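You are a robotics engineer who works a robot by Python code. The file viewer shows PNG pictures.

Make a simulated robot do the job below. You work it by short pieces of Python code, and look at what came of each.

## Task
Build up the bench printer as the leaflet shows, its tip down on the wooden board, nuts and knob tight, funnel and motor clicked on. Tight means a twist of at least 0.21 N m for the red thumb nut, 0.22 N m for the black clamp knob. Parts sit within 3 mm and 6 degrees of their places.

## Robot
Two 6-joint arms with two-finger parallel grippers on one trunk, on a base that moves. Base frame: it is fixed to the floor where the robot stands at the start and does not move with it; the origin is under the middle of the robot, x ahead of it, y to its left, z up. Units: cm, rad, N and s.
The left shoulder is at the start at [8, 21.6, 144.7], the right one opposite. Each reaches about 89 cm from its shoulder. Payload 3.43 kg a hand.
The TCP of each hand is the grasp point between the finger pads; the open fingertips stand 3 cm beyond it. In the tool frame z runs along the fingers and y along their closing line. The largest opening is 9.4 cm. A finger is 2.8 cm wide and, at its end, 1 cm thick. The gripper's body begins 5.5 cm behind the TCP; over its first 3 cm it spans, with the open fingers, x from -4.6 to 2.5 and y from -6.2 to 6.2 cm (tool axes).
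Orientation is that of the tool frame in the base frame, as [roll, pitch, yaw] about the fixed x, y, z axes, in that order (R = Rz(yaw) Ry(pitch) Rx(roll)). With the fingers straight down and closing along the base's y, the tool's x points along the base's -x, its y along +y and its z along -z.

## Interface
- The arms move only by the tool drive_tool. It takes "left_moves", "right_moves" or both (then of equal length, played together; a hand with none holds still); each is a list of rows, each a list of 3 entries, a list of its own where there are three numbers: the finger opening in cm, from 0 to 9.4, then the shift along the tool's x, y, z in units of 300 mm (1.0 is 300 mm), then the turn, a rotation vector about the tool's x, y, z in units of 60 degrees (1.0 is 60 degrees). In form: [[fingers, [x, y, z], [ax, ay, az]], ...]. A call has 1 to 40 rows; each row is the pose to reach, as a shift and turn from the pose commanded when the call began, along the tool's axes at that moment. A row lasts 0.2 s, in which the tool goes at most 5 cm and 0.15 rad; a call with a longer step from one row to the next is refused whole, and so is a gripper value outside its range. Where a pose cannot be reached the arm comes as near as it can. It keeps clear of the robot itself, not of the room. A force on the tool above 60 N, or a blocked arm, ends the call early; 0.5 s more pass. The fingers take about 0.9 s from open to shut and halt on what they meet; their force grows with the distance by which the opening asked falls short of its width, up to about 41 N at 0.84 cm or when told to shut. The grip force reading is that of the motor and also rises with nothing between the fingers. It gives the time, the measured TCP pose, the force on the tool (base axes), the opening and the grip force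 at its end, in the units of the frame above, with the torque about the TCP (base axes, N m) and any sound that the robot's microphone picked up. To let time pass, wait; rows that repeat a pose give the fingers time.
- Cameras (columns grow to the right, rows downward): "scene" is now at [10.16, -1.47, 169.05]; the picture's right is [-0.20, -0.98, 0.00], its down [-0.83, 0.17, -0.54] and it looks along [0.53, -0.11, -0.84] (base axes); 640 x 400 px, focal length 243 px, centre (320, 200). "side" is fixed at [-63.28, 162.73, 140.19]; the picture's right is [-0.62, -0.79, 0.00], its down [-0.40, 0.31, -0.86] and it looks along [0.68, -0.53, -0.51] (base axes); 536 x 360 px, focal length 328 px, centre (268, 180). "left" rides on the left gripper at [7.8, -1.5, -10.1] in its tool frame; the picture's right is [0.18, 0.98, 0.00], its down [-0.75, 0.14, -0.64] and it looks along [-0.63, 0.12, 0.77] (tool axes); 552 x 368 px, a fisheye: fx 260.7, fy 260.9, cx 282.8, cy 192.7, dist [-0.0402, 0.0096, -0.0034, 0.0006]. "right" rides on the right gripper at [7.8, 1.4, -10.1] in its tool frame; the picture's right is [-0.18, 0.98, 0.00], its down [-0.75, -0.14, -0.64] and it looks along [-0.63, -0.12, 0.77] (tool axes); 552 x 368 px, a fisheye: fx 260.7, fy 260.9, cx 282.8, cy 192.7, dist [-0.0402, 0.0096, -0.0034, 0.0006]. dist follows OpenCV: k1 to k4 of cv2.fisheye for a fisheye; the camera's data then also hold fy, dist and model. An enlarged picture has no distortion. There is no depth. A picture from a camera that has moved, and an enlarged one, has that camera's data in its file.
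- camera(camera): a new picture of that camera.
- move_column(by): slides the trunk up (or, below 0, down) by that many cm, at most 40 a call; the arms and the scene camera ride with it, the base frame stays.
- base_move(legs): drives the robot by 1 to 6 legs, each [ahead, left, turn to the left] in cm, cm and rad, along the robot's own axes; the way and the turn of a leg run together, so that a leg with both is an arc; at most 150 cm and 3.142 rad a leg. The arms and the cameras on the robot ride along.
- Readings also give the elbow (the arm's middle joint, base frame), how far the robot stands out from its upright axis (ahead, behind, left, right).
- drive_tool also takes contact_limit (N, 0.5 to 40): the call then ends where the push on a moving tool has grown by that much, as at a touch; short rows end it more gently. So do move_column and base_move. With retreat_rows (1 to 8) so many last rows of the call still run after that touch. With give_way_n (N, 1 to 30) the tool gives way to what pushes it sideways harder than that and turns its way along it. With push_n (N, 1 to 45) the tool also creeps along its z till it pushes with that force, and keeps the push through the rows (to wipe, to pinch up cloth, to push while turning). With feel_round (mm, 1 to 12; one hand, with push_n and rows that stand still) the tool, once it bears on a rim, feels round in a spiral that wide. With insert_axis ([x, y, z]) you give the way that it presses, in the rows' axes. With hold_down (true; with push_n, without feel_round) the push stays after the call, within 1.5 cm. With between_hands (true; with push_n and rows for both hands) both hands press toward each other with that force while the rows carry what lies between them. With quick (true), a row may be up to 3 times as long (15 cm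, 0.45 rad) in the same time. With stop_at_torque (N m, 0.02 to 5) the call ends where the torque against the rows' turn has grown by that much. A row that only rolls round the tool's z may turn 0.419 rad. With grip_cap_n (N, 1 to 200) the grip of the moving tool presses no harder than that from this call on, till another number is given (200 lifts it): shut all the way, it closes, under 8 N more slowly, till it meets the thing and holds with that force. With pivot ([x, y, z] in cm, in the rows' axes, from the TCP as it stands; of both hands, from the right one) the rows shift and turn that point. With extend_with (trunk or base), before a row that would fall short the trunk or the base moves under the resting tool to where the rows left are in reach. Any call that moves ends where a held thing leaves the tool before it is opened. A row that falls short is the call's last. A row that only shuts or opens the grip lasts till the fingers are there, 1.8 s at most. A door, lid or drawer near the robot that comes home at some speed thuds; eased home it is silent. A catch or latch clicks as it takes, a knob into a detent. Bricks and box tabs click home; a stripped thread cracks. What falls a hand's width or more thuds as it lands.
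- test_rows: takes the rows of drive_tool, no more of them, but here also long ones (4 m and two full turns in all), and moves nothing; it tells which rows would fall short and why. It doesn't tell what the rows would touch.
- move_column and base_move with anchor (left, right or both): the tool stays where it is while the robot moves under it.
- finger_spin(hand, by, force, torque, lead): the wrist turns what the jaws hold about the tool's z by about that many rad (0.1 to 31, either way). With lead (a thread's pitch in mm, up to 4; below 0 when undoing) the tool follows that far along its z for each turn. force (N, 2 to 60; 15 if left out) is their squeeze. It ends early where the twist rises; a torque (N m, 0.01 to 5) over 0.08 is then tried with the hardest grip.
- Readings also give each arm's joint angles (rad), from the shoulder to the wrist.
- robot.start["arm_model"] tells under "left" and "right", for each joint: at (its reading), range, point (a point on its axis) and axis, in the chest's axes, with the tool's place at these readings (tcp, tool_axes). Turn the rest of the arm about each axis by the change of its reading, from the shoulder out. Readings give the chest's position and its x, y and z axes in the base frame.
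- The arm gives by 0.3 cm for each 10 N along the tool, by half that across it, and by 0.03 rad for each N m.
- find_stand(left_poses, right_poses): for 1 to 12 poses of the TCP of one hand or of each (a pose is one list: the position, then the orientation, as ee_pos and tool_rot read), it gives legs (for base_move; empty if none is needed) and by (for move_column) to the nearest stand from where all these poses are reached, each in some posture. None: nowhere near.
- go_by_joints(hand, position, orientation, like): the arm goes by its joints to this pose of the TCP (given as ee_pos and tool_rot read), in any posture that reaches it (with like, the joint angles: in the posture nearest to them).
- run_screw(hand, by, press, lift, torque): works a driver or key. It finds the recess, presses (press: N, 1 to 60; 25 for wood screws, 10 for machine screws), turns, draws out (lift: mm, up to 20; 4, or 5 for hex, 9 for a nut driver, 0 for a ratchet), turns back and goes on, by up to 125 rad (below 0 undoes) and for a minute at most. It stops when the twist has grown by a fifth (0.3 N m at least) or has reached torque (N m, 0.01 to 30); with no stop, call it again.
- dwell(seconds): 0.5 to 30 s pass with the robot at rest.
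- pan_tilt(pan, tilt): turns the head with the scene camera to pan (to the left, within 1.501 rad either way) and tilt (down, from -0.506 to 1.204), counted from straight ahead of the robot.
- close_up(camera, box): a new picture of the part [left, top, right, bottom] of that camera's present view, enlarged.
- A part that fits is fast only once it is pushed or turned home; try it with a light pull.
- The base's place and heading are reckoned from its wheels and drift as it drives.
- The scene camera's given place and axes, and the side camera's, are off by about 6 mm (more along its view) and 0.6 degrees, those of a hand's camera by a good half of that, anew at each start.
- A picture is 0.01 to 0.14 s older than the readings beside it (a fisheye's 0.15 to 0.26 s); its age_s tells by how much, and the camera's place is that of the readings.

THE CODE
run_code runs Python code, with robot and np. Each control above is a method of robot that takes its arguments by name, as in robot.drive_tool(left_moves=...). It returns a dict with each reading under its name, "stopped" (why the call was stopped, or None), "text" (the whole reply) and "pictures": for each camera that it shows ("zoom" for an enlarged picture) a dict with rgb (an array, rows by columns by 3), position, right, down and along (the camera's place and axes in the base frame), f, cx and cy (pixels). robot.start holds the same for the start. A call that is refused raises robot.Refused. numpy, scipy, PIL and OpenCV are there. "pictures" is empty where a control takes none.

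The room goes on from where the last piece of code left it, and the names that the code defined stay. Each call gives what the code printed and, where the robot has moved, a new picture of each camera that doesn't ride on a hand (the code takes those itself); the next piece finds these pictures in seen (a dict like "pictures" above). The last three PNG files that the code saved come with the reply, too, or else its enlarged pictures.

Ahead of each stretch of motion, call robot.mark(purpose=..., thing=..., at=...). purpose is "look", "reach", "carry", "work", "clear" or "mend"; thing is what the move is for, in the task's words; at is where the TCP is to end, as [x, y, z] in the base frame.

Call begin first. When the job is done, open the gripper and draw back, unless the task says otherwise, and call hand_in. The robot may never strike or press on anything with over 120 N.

Request:
begin()

```text
The code runs in /workdir/runs/start0.
clock: 0.0
left_ee_pos: [52.61, 7.45, 101.35]
left_tool_rot: [3.14, 0.0, -3.142]
left_contact_force: [0.5, 0.2, -0.2]
left_ft_torque: [-0.04, -0.02, -0.05]
left_gripper_width: 9.4
left_finger_force: 0.0
left_joint angles: [-0.305, 0.363, 0.0, 1.632, 0.0, -1.997, 0.305]
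left_elbow: [23.35, 16.73, 112.33]
right_ee_pos: [48.84, -45.05, 97.92]
right_tool_rot: [3.141, 0.001, 3.141]
right_contact_force: [0.0, 0.6, 0.2]
right_ft_torque: [-0.03, 0.0, 0.0]
right_gripper_width: 9.41
right_finger_force: 0.0
right_joint angles: [0.524, 0.346, 0.0, 1.552, 0.0, -1.897, -0.524]
right_elbow: [21.65, -29.43, 111.59]
trunk travel left (down, up): [-77.8, 6.2]
robot x, y, heading: [-0.28, 0.11, -0.003]
stands out: [57.6, 38.3, 38.0, 51.3]
chest position: [0.03, 0.07, 144.78]
chest axes: [[1.0, 0.0, -0.0002], [0.0, 1.0, 0.0001], [0.0002, -0.0001, 1.0]]
head pan, tilt: [-0.201, 1.002]
at 0 s; pictures: scene, side
```

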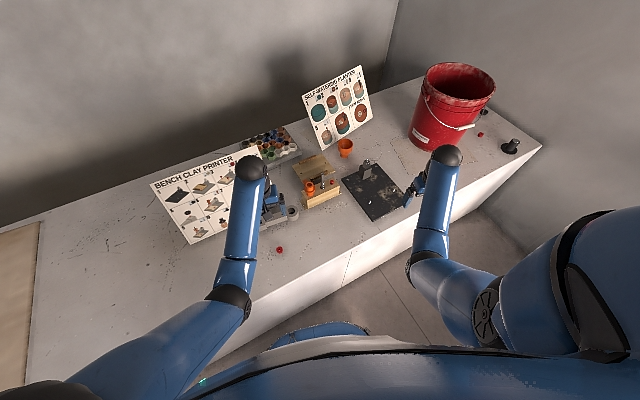

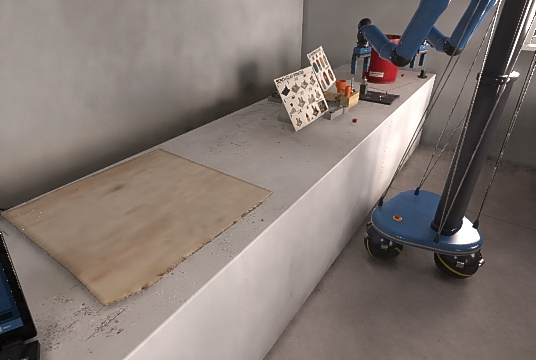

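```python
from PIL import Image
import cv2
def save(p,name,scale=1):
    im=Image.fromarray(np.asarray(p['rgb']).astype(np.uint8))
    if scale!=1: im=im.resize((int(im.width*scale),int(im.height*scale)),Image.LANCZOS)
    im.save(name)
print(robot.start.keys())
print(robot.start['arm_model'])
r=robot.close_up(camera='scene',box=[140,135,280,250]); print(r['text']); z1=r['pictures']['zoom']; print(z1['rgb'].shape, {k:v for k,v in z1.items() if k!='rgb'}); save(z1,'a.png')
r=robot.close_up(camera='side',box=[265,55,345,135]); z2=r['pictures']['zoom']; save(z2,'b.png')
r=robot.close_up(camera='scene',box=[255,125,425,265]); z3=r['pictures']['zoom']; save(z3,'c.png')
```

```text
dict_keys(['stopped', 'text', 'clock', 'left_ee_pos', 'left_tool_rot', 'left_contact_force', 'left_ft_torque', 'left_gripper_width', 'left_finger_force', 'left_joint angles', 'left_elbow', 'right_ee_pos', 'right_tool_rot', 'right_contact_force', 'right_ft_torque', 'right_gripper_width', 'right_finger_force', 'right_joint angles', 'right_elbow', 'trunk travel left (down, up)', 'robot x, y, heading', 'stands out', 'chest position', 'chest axes', 'head pan, tilt', 'pictures', 'arm_model'])
{'left': {'at': [-0.30596, 0.3639, 0.0, 1.63258, 0.0, -1.99631, 0.30596], 'range': [[-1.8675, 1.8675], [-1.15192, 2.16421], [0.0, 0.0], [0.03491, 2.56563], [-2.86234, 2.86234], [-2.00713, 2.00713], [-3.00197, 3.00197]], 'point': [[7.96, 21.58, 10.21], [7.97, 21.57, 0.02], [11.66, 20.41, -10.14], [23.57, 16.65, -32.53], [33.85, 13.4, -31.7], [52.6, 7.47, -22.78], [52.61, 7.47, -29.78]], 'axis': [[-0.0002, 0.0001, 1.0], [-0.3012, -0.9536, 0.0], [0.0, 0.0, 0.0], [-0.3012, -0.9536, 0.0], [-0.8684, 0.2743, -0.4131], [-0.3012, -0.9536, 0.0], [-0.0003, 0.0001, 1.0]], 'slides': [False, False, False, False, False, False, False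], 'tcp': [52.61, 7.47, -43.28], 'tool_axes': [[-1.0, 0.0, -0.0003], [0.0, 1.0, -0.0001], [0.0003, -0.0001, -1.0]]}, 'right': {'at': [0.5229, 0.34575, 0.0, 1.55073, 0.0, -1.89647, -0.5229], 'range': [[-1.8675, 1.8675], [-1.15192, 2.16421], [0.0, 0.0], [0.03491, 2.56563], [-2.86234, 2.86234], [-2.00713, 2.00713], [-3.00197, 3.00197]], 'point': [[7.96, -21.55, 10.21], [7.97, -21.55, 0.02], [11.16, -23.39, -10.2], [21.63, -29.43, -32.82], [31.0, -34.83, -33.07], [48.72, -45.04, -26.16], [48.72, -45.04, -33.16]], 'axis': [[0.0002, -0.0001, -1.0], [-0.4994, -0.8664, 0.0], [0.0, 0.0, 0.0], [-0.4994, -0.8664, 0.0], [0.8208, -0.4731, 0.3202], [-0.4994, -0.8664, 0.0], [0.0002, -0.0002, -1.0]], 'slides': [False, False, False, False, False, False, False], 'tcp': [48.73, -45.04, -46.66], 'tool_axes': [[-1.0, 0.0, -0.0002], [0.0, 1.0, -0.0002], [0.0002, -0.0002, -1.0]]}}
3.48 times; it has an f, cx and cy of its own
(400, 640, 3) {'position': array([ 10.16,  -1.47, 169.05]), 'right': array([-0.2002, -0.9798,  0.    ]), 'down': array([-0.8254,  0.1687, -0.5387]), 'along': array([ 0.5278, -0.1078, -0.8425]), 'f': 846.7, 'cx': 702.6, 'cy': 226.1, 'age_s': 0.037}
at 0 s; pictures: a.png, b.png, c.png
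```

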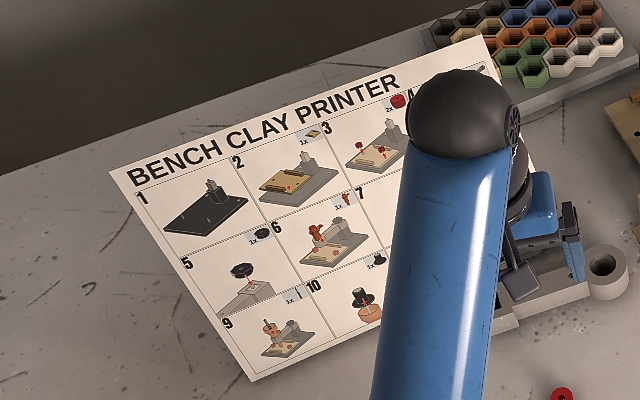

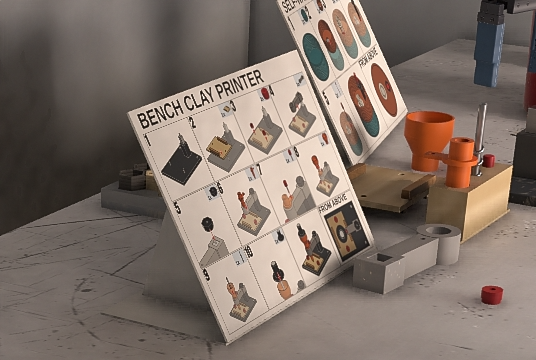

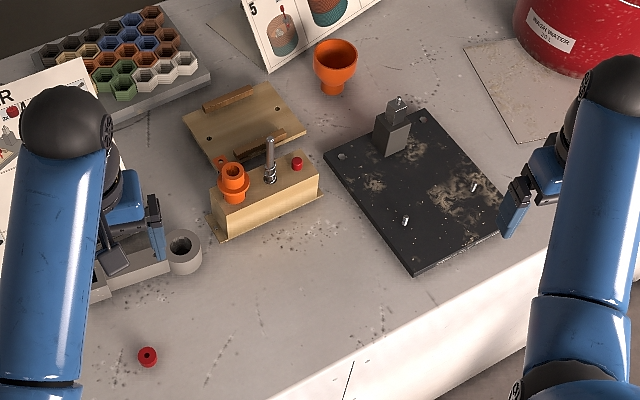

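```python
L0=robot.camera(camera='left')['pictures']['left']; R0=robot.camera(camera='right')['pictures']['right']
print({k:v for k,v in L0.items() if k!='rgb'})
save(L0,'a.png',2); save(R0,'b.png',2)
r=robot.close_up(camera='side',box=[272,65,332,130]); z2=r['pictures']['zoom']; save(z2,'c.png',2); print(r['text'])
```

```text
{'position': array([ 44.88,   6.25, 111.46]), 'right': array([-0.182 ,  0.9833,  0.0019]), 'down': array([0.7546, 0.1384, 0.6415]), 'along': array([ 0.6305,  0.1182, -0.7672]), 'f': 260.7, 'cx': 282.8, 'cy': 192.7, 'fy': 260.9, 'dist': array([-0.0402,  0.0096, -0.0034,  0.0006]), 'model': 'fisheye', 'age_s': 0.201}
5.54 times; it has an f, cx and cy of its own
at 0 s; pictures: a.png, b.png, c.png
```

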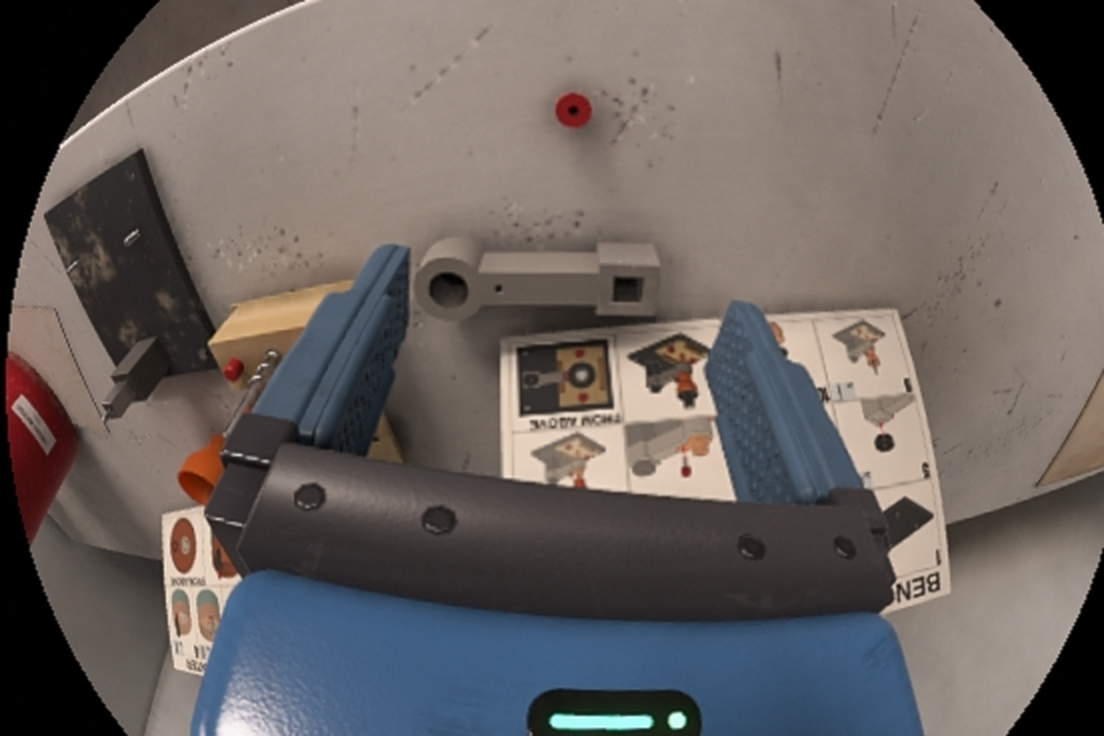

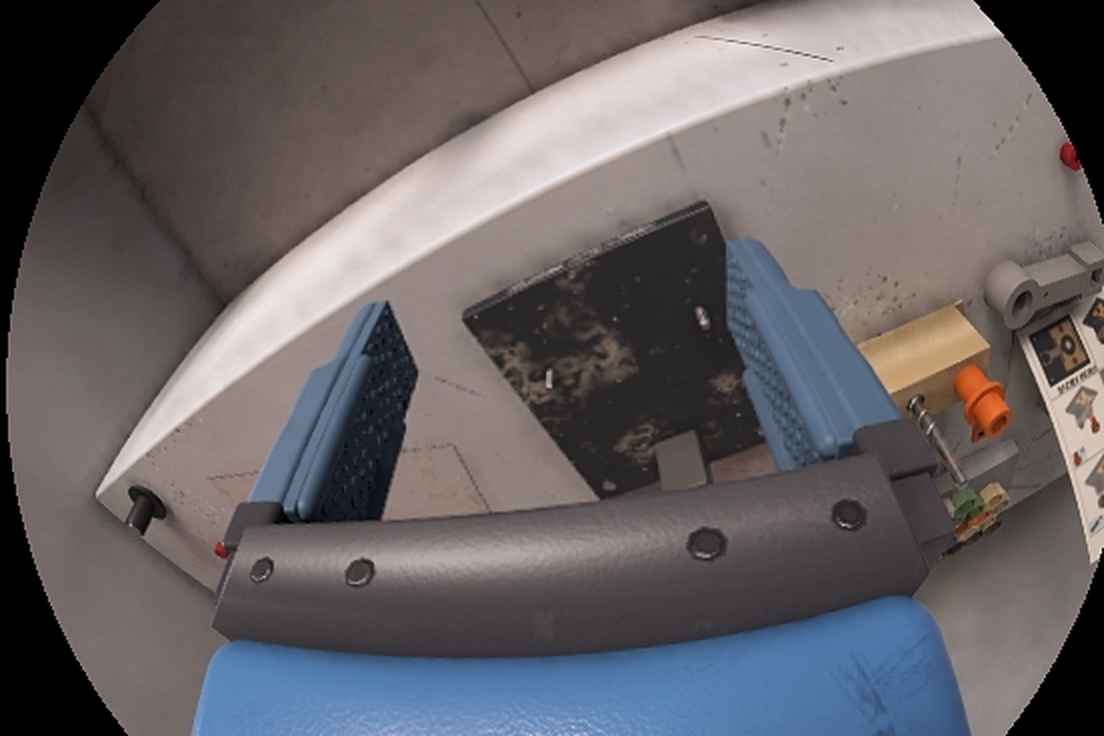

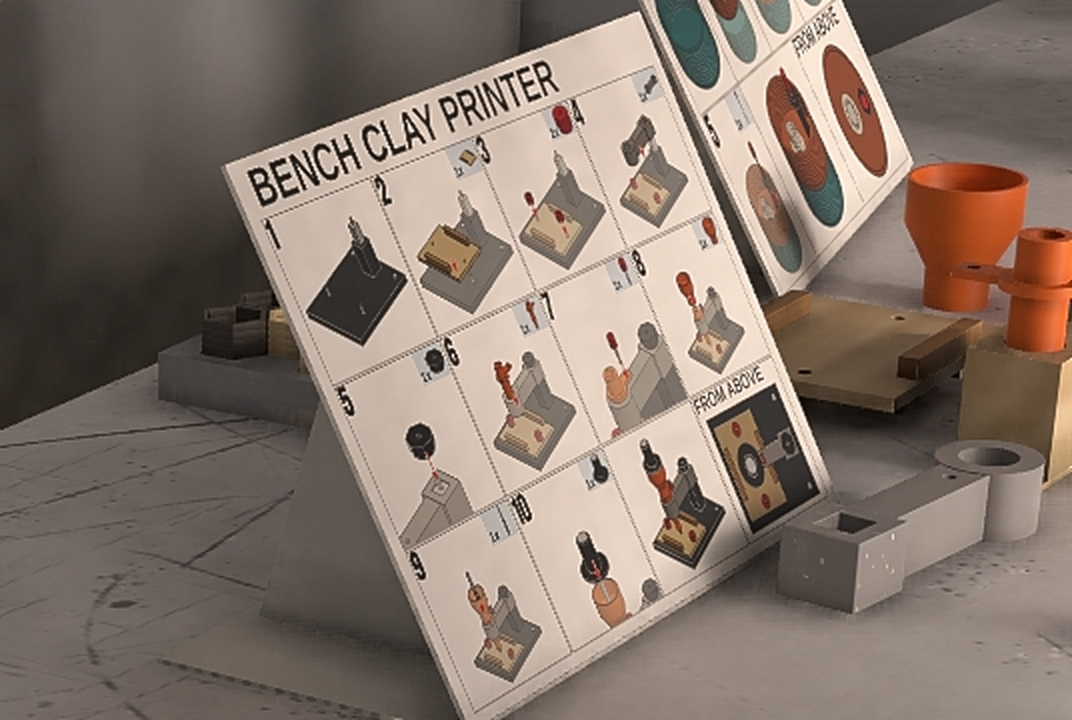

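```python
def cu(cam,box,name=None,scale=1.6):
    r=robot.close_up(camera=cam,box=box); z=r['pictures']['zoom']
    if name: save(z,name,scale)
    return z
z=cu('scene',[160,160,240,210],'a.png',2)
z=cu('scene',[170,195,250,245],'b.png',2)
z=cu('left',[245,155,365,250],None); Image.fromarray(z['rgb'][::-1,::-1]).resize((1104,736),Image.LANCZOS).save('c.png')
```

```text
at 0 s; pictures: a.png, b.png, c.png
```

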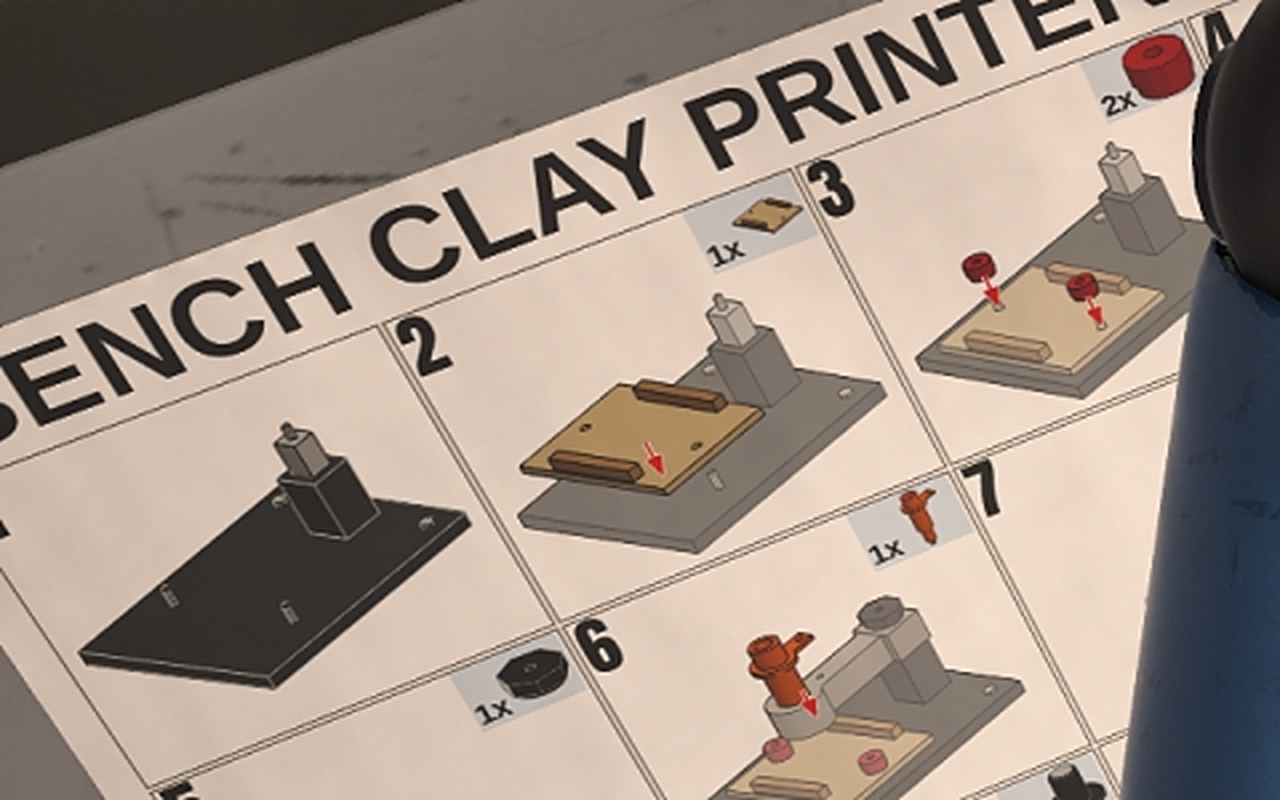

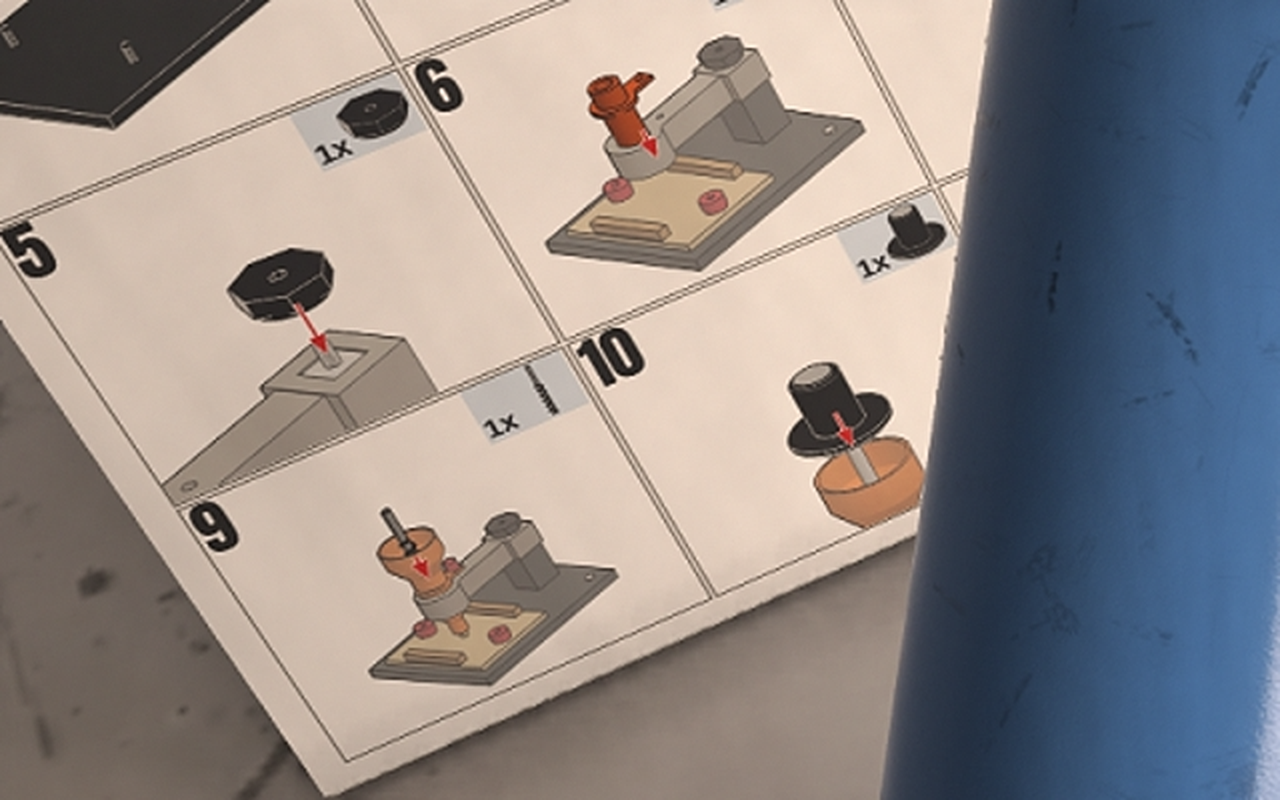

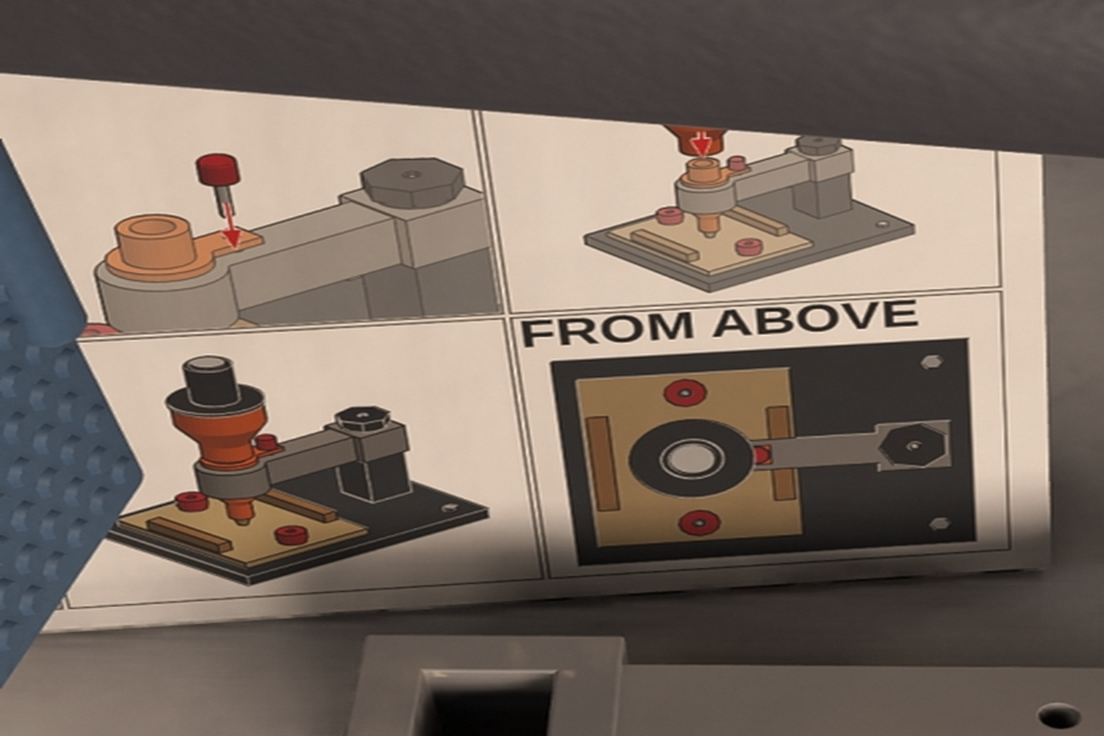

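```python
zA=cu('scene',[445,95,551,161],'a.png',2)
zB=cu('scene',[270,140,376,215],'b.png',2)
zC=cu('scene',[325,155,431,225],'c.png',2)
for z in (zA,zB,zC): print(z['f'],z['cx'],z['cy'])
```

```text
1469.8 -754.7 634.7
1298.3 304.0 320.0
1391.0 -11.4 257.1
at 0 s; pictures: a.png, b.png, c.png
```

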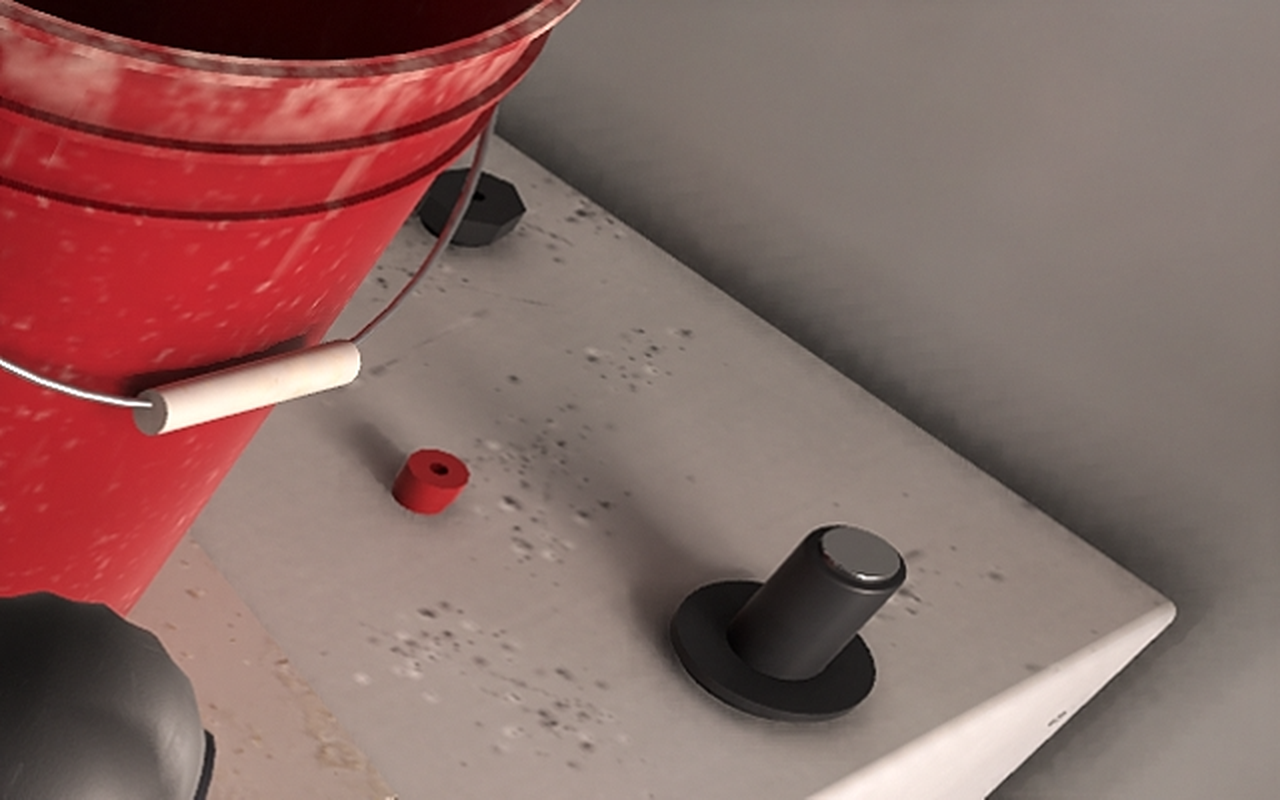

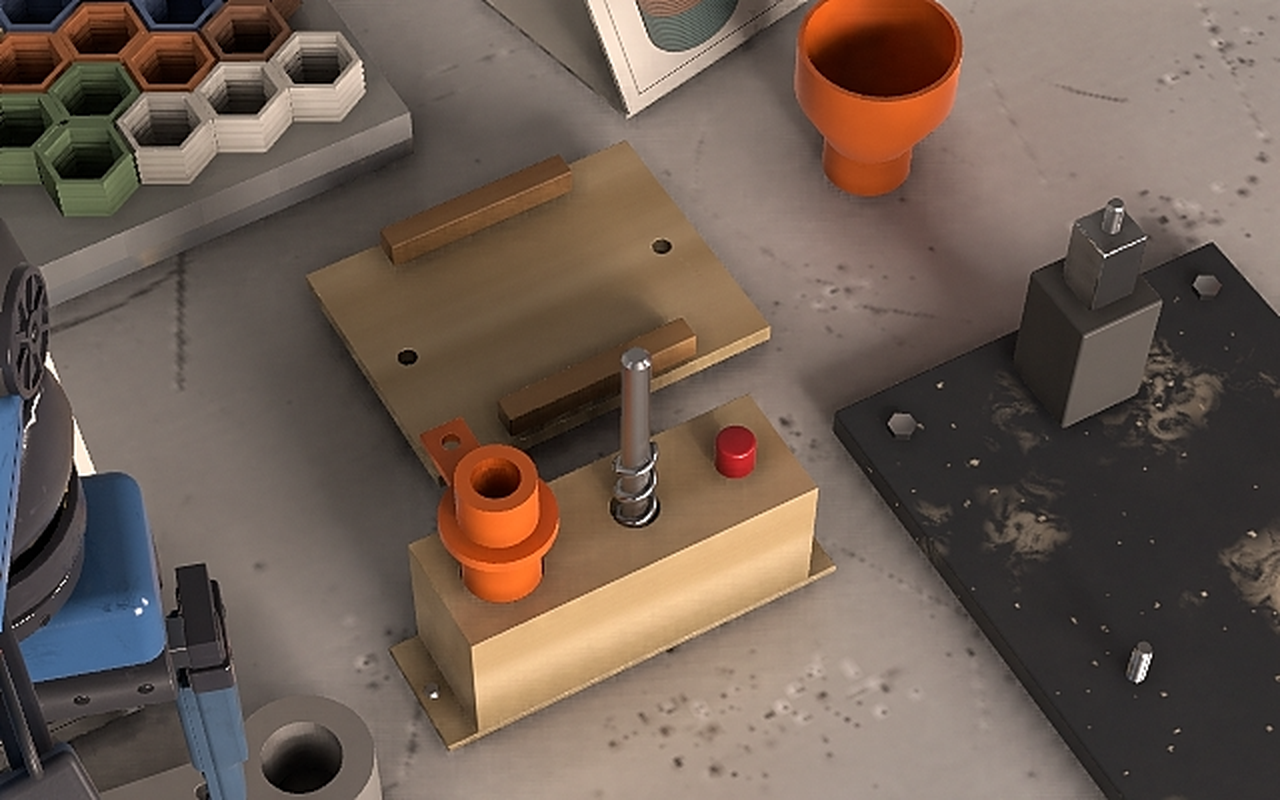

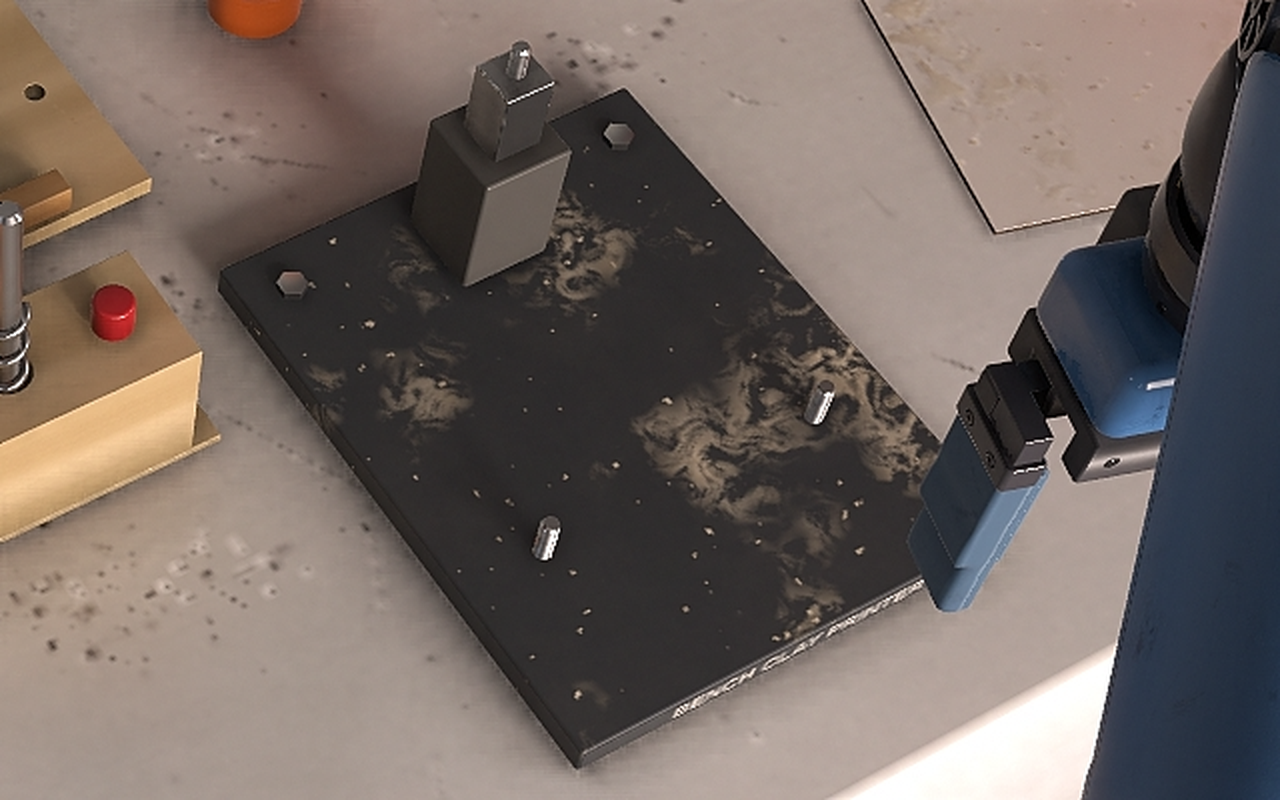

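```python
PICS={}
def cu(cam,box,key=None,name=None,scale=2):
    r=robot.close_up(camera=cam,box=[int(b) for b in box]); z=r['pictures']['zoom']; z['cam']=cam
    z['state']={k:v for k,v in r.items() if k not in('pictures','text')}
    if key: PICS[key]=z
    if name: save(z,name,scale)
    return z
for k,z in (('sA',zA),('sB',zB),('sC',zC)): z['cam']='scene'; PICS[k]=z
z=cu('right',[225,90,385,250],'rA','a.png'); print({k:v for k,v in z.items() if k!='rgb'})
z=cu('right',[420,60,552,260],'rB','b.png')
z=cu('left',[10,60,150,260],'lA','c.png')
```

```text
{'position': array([ 40.96, -43.58, 108.1 ]), 'right': array([0.1839, 0.9829, 0.0012]), 'down': array([ 0.7536, -0.1418,  0.6419]), 'along': array([ 0.6311, -0.1172, -0.7668]), 'f': 805.8, 'cx': 193.6, 'cy': 359.9, 'age_s': 0.208, 'cam': 'right', 'state': {'stopped': None, '3.09 times; it has an f, cx and cy of its own': ''}}
at 0 s; pictures: a.png, b.png, c.png
```

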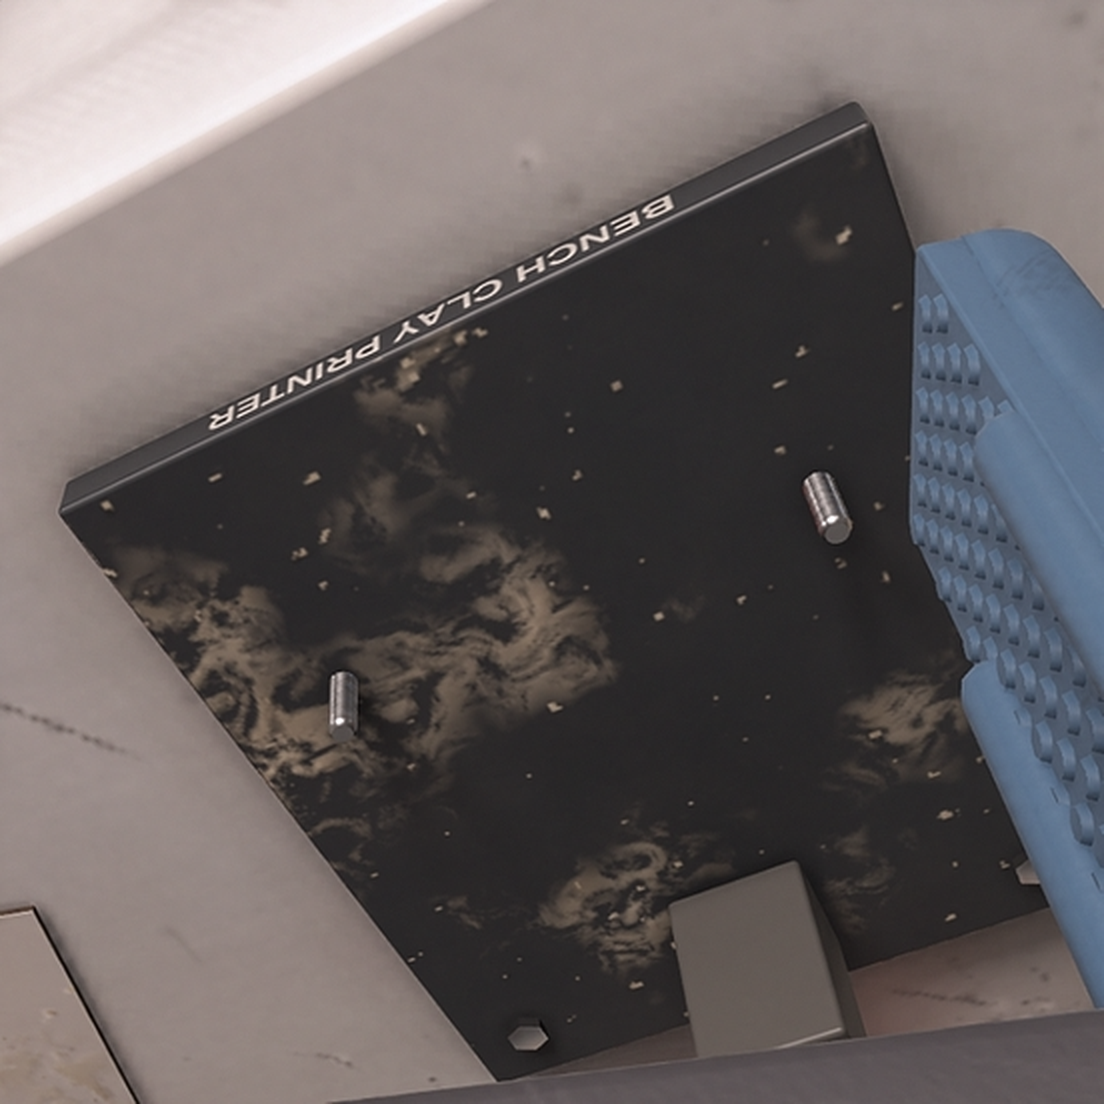

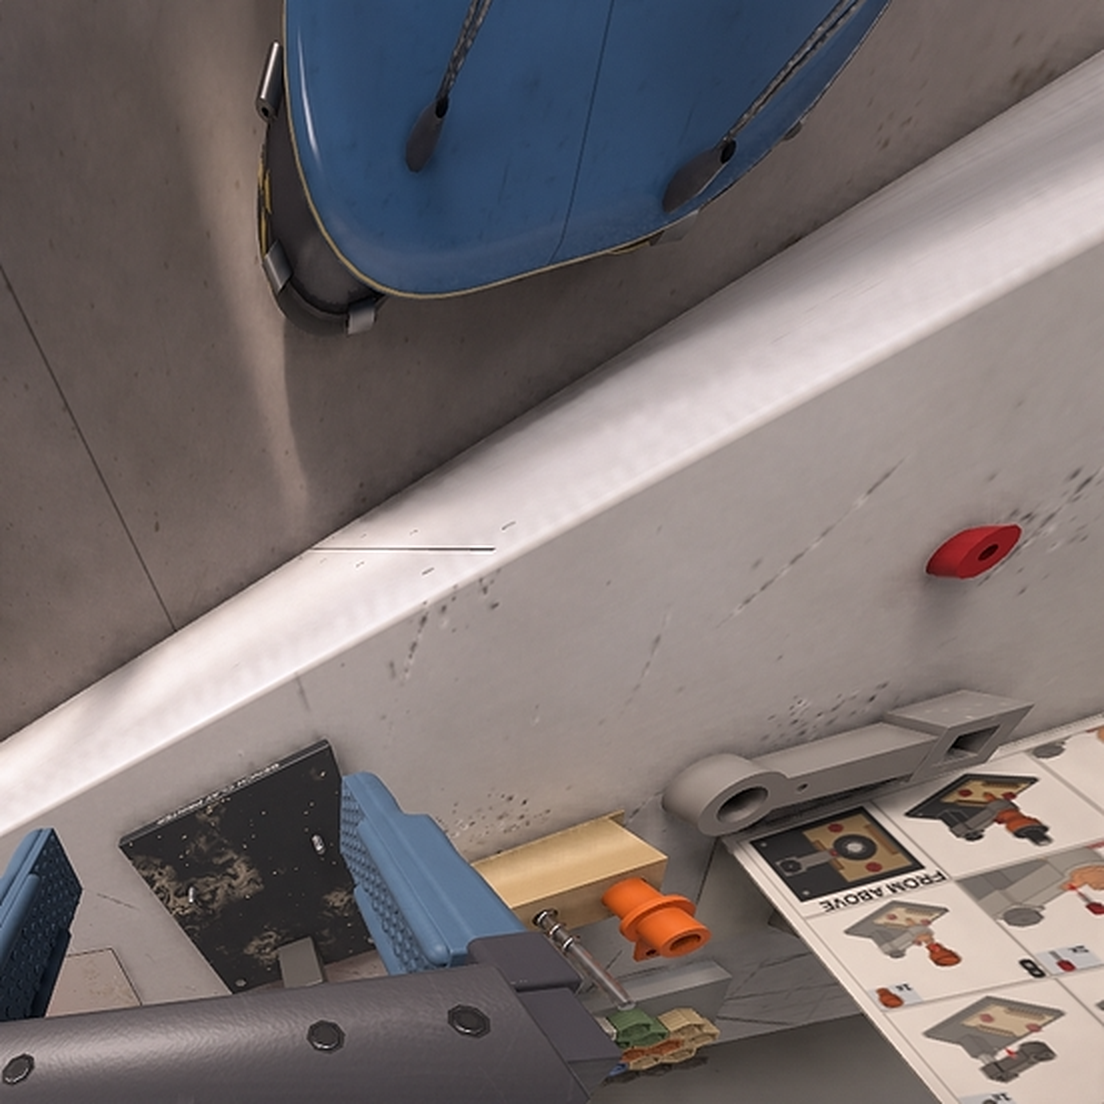

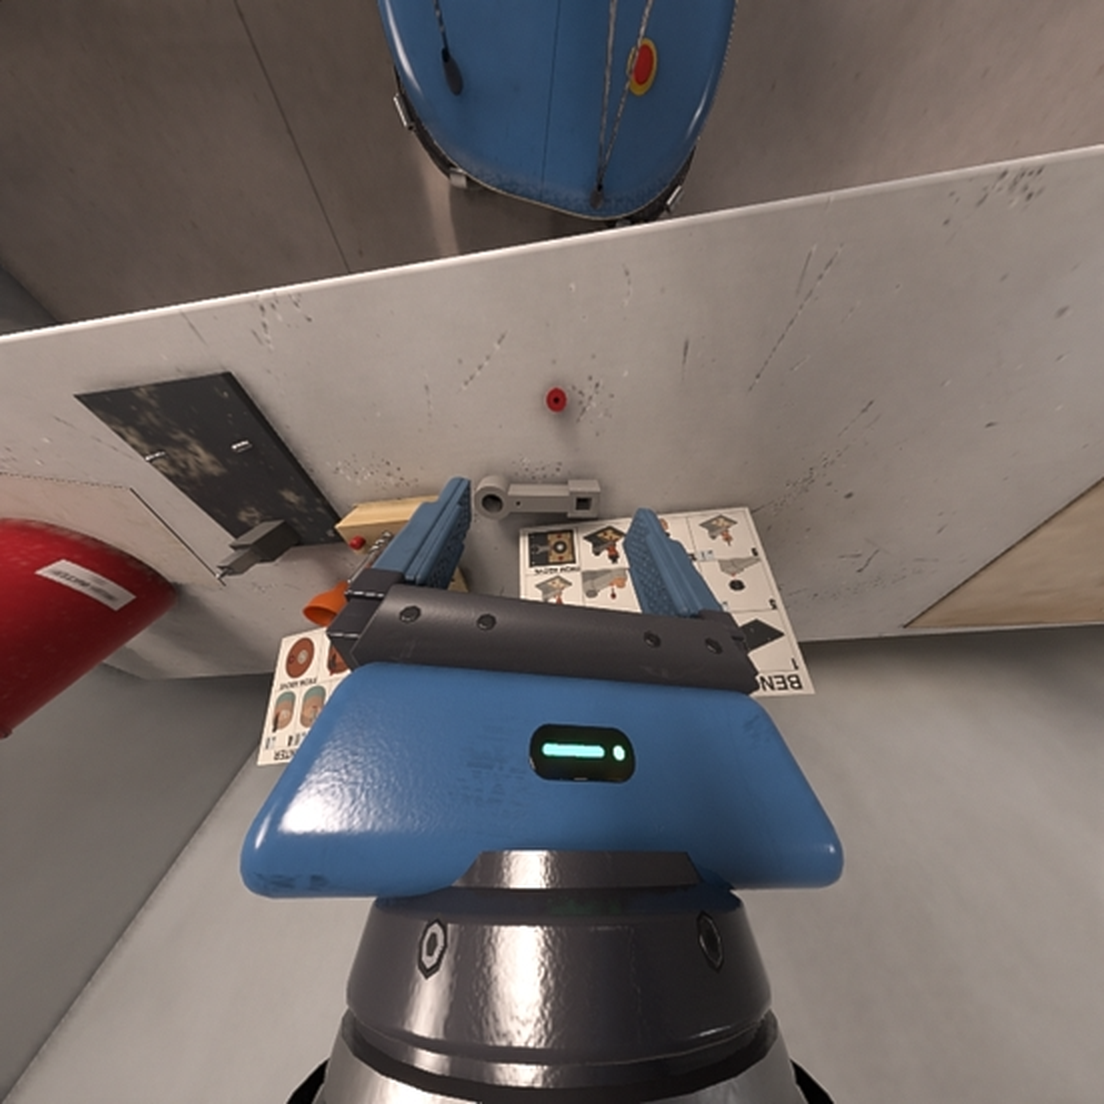

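```python
z=cu('side',[315,70,404,130],'dA','a.png')
z=cu('left',[195,35,345,170],'lB','b.png')
z=cu('side',[370,45,459,105],'dB','c.png')
```

```text
at 0 s; pictures: a.png, b.png, c.png
```

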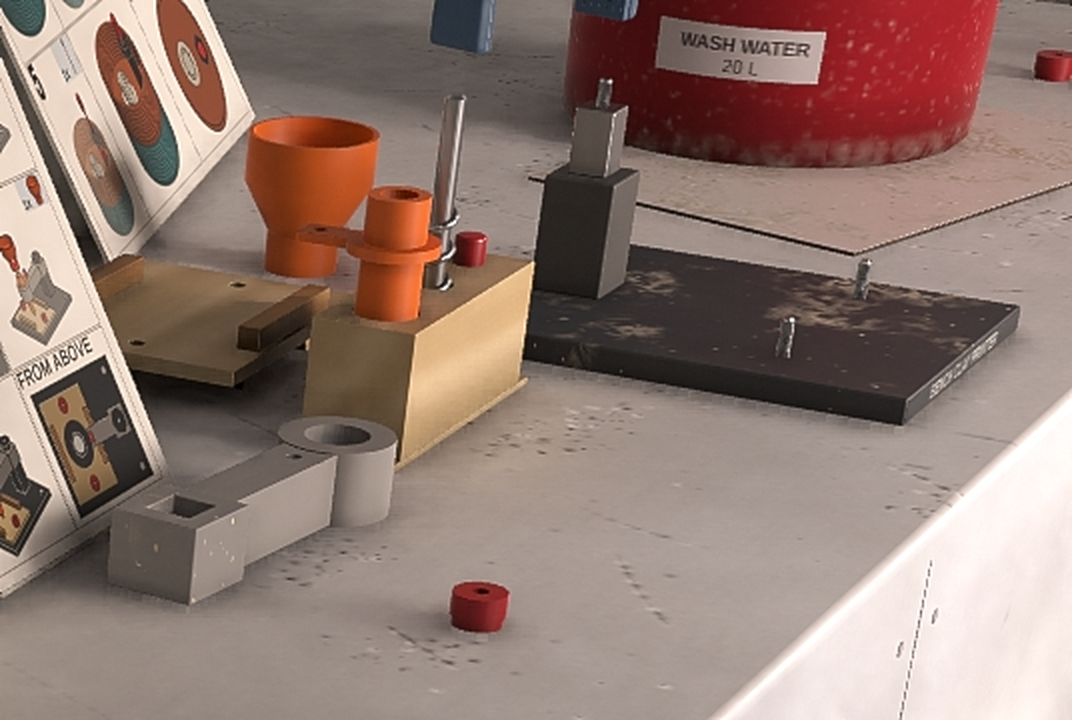

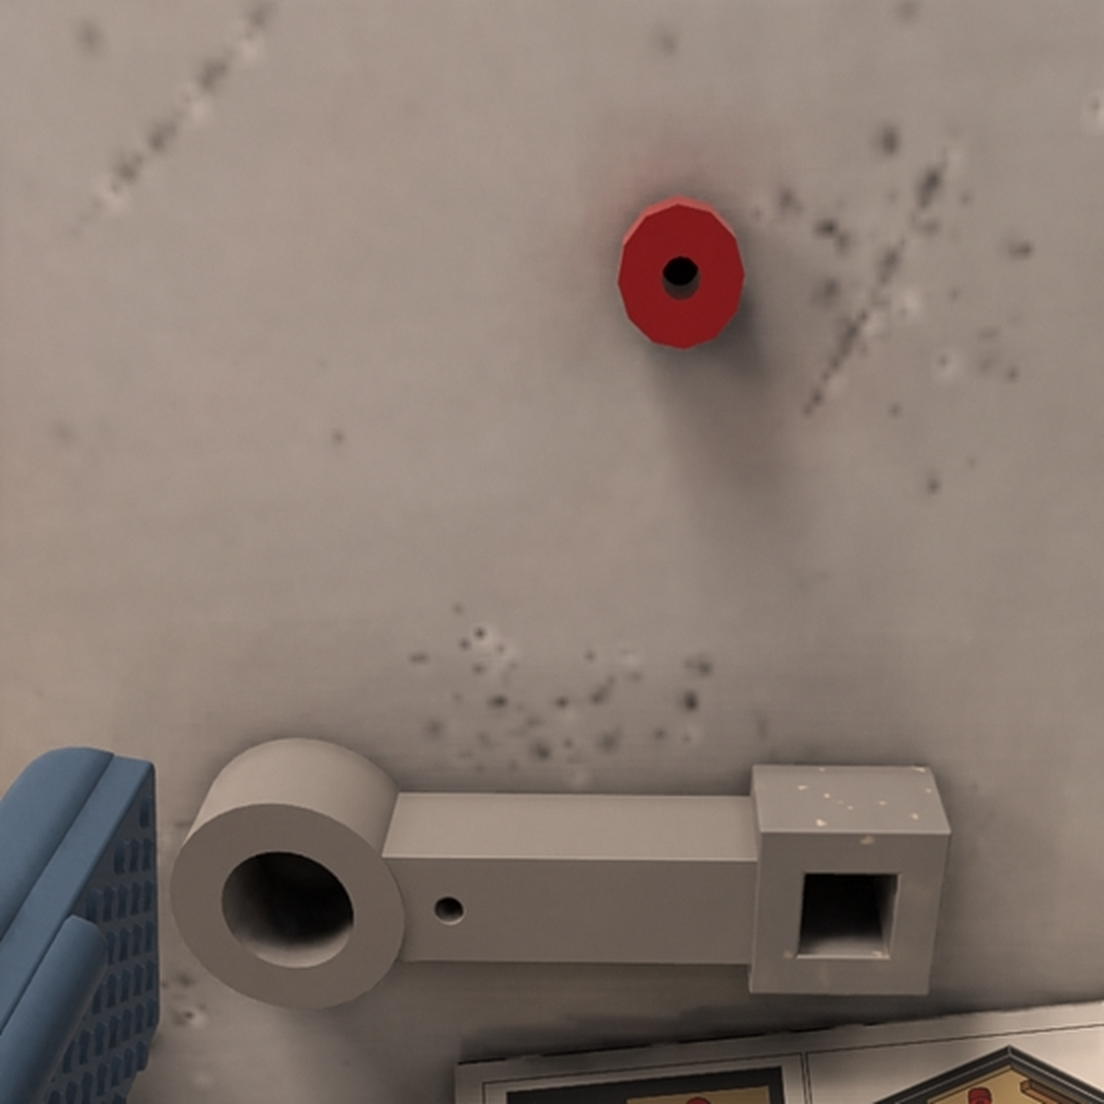

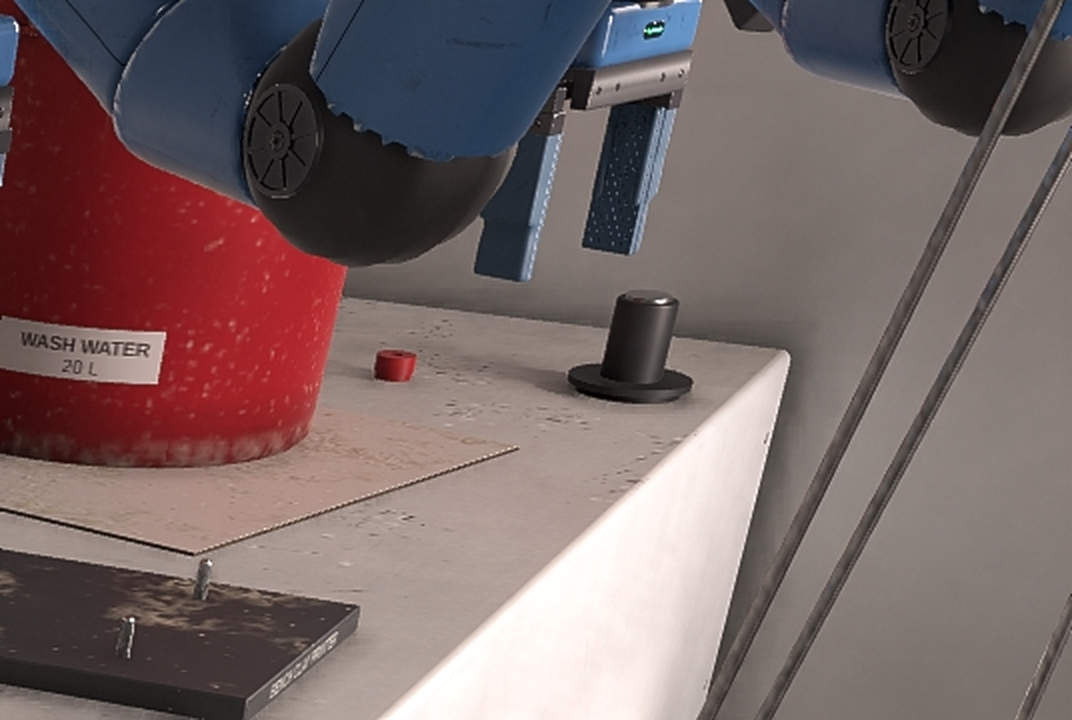

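```python
from scipy.spatial.transform import Rotation as Rot
from scipy.optimize import least_squares
np.set_printoptions(precision=3,suppress=True,linewidth=160)
CAL={c:np.zeros(6) for c in('scene','side','left','right')}
def campose(z,cal=None):
    cal=CAL if cal is None else cal
    R=np.array([z['right'],z['down'],z['along']],float).T
    u,_,vt=np.linalg.svd(R); R=u@vt
    e=cal[z['cam']]
    return np.array(z['position'],float)+R@e[:3], R@Rot.from_rotvec(e[3:]).as_matrix()
def P(z): return PICS[z] if isinstance(z,str) else z
# uv are in 2x saved picture pixels
def ray(z,uv,cal=None):
    z=P(z); p,R=campose(z,cal)
    d=R@np.array([(uv[0]/2-z['cx'])/z['f'],(uv[1]/2-z['cy'])/z['f'],1]); return p,d/np.linalg.norm(d)
def proj(z,X,cal=None):
    z=P(z); p,R=campose(z,cal); c=(np.asarray(X,float)-p)@R
    return 2*np.stack([z['f']*c[...,0]/c[...,2]+z['cx'],z['f']*c[...,1]/c[...,2]+z['cy']],-1)
def onz(z,uv,h,cal=None):
    p,d=ray(z,uv,cal); return p+d*(h-p[2])/d[2]
def tri(obs,cal=None):
    A=np.zeros((3,3));b=np.zeros(3);rs=[]
    for k,uv in obs.items():
        p,d=ray(k,uv,cal); M=np.eye(3)-np.outer(d,d); A+=M;b+=M@p; rs.append((p,M))
    X=np.linalg.solve(A,b); return X,[round(float(np.linalg.norm(M@(X-p))),2) for p,M in rs]
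z=cu('scene',[235,195,341,261],'sD','a.png')
OBS={
'studL':{'sC':(550,523),'rA':(838,529),'dA':(790,319)},
'studR':{'sC':(826,386),'rA':(343,733),'dA':(866,260)},
'pstud':{'sC':(521,46),'dA':(606,80)},
'bFL':{'sC':(582,755),'rA':(869,122),'dA':(906,400)},
'bFR':{'rA':(60,514),'dA':(1019,306)},
'bBR':{'sC':(625,88),'rA':(497,1081)},
'nut1':{'lB':(681,278),'dA':(481,591),'rB':(989,551)},
'pinhole':{'lB':(449,909),'dA':(296,456),'rB':(804,787)},
'ring':{'lB':(288,909),'dA':(337,434),'rB':(742,803),'sB':(302,758)},
'mat':{'sC':(996,232),'rA':(34,908),'dA':(853,252)},
'barrel':{'sB':(496,478),'dA':(401,193),'rB':(683,940)},
'auger':{'sB':(636,356),'dA':(456,97)},
'pin':{'sB':(737,440),'dA':(472,235)},
'bholeL':{'sB':(407,357),'dA':(137,343)},
'bholeR':{'sB':(662,246),'dA':(237,285)},
'nut2':{'sA':(439,469),'dB':(397,353)},
'motor':{'sA':(861,552),'dB':(647,296)},
'corner':{'sA':(1174,604),'dB':(787,352)},
}
for k,o in OBS.items(): print(k,*tri(o))
```

```text
studL [ 64.884 -36.365  74.155] [0.3, 0.18, 0.31]
studR [ 69.026 -49.76   74.317] [0.37, 0.26, 0.37]
pstud [ 81.154 -38.311  84.386] [0.28, 0.28]
bFL [ 55.685 -35.081  71.876] [0.38, 0.23, 0.45]
bFR [ 62.387 -56.203  72.024] [0.27, 0.27]
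bBR [ 88.5   -48.217  71.393] [0.27, 0.27]
nut1 [50.985  7.998 71.956] [0.25, 0.15, 0.32]
pinhole [66.198  4.68  74.208] [0.15, 0.11, 0.2]
ring [66.879  0.385 74.167] [0.29, 0.33, 0.16, 0.45]
mat [ 77.656 -62.089  70.796] [0.35, 0.33, 0.43]
barrel [72.326 -9.456 84.055] [0.31, 0.4, 0.14]
auger [ 74.209 -15.516  88.02 ] [0.31, 0.31]
pin [ 75.572 -20.328  79.425] [0.32, 0.32]
bholeL [88.424 -7.562 72.582] [0.28, 0.28]
bholeR [ 92.75  -20.87   72.631] [0.29, 0.29]
nut2 [  95.879 -112.292   73.018] [0.16, 0.16]
motor [  83.032 -121.678   77.999] [0.16, 0.16]
corner [  82.247 -142.534   71.353] [0.03, 0.03]
at 0 s; pictures: a.png
```

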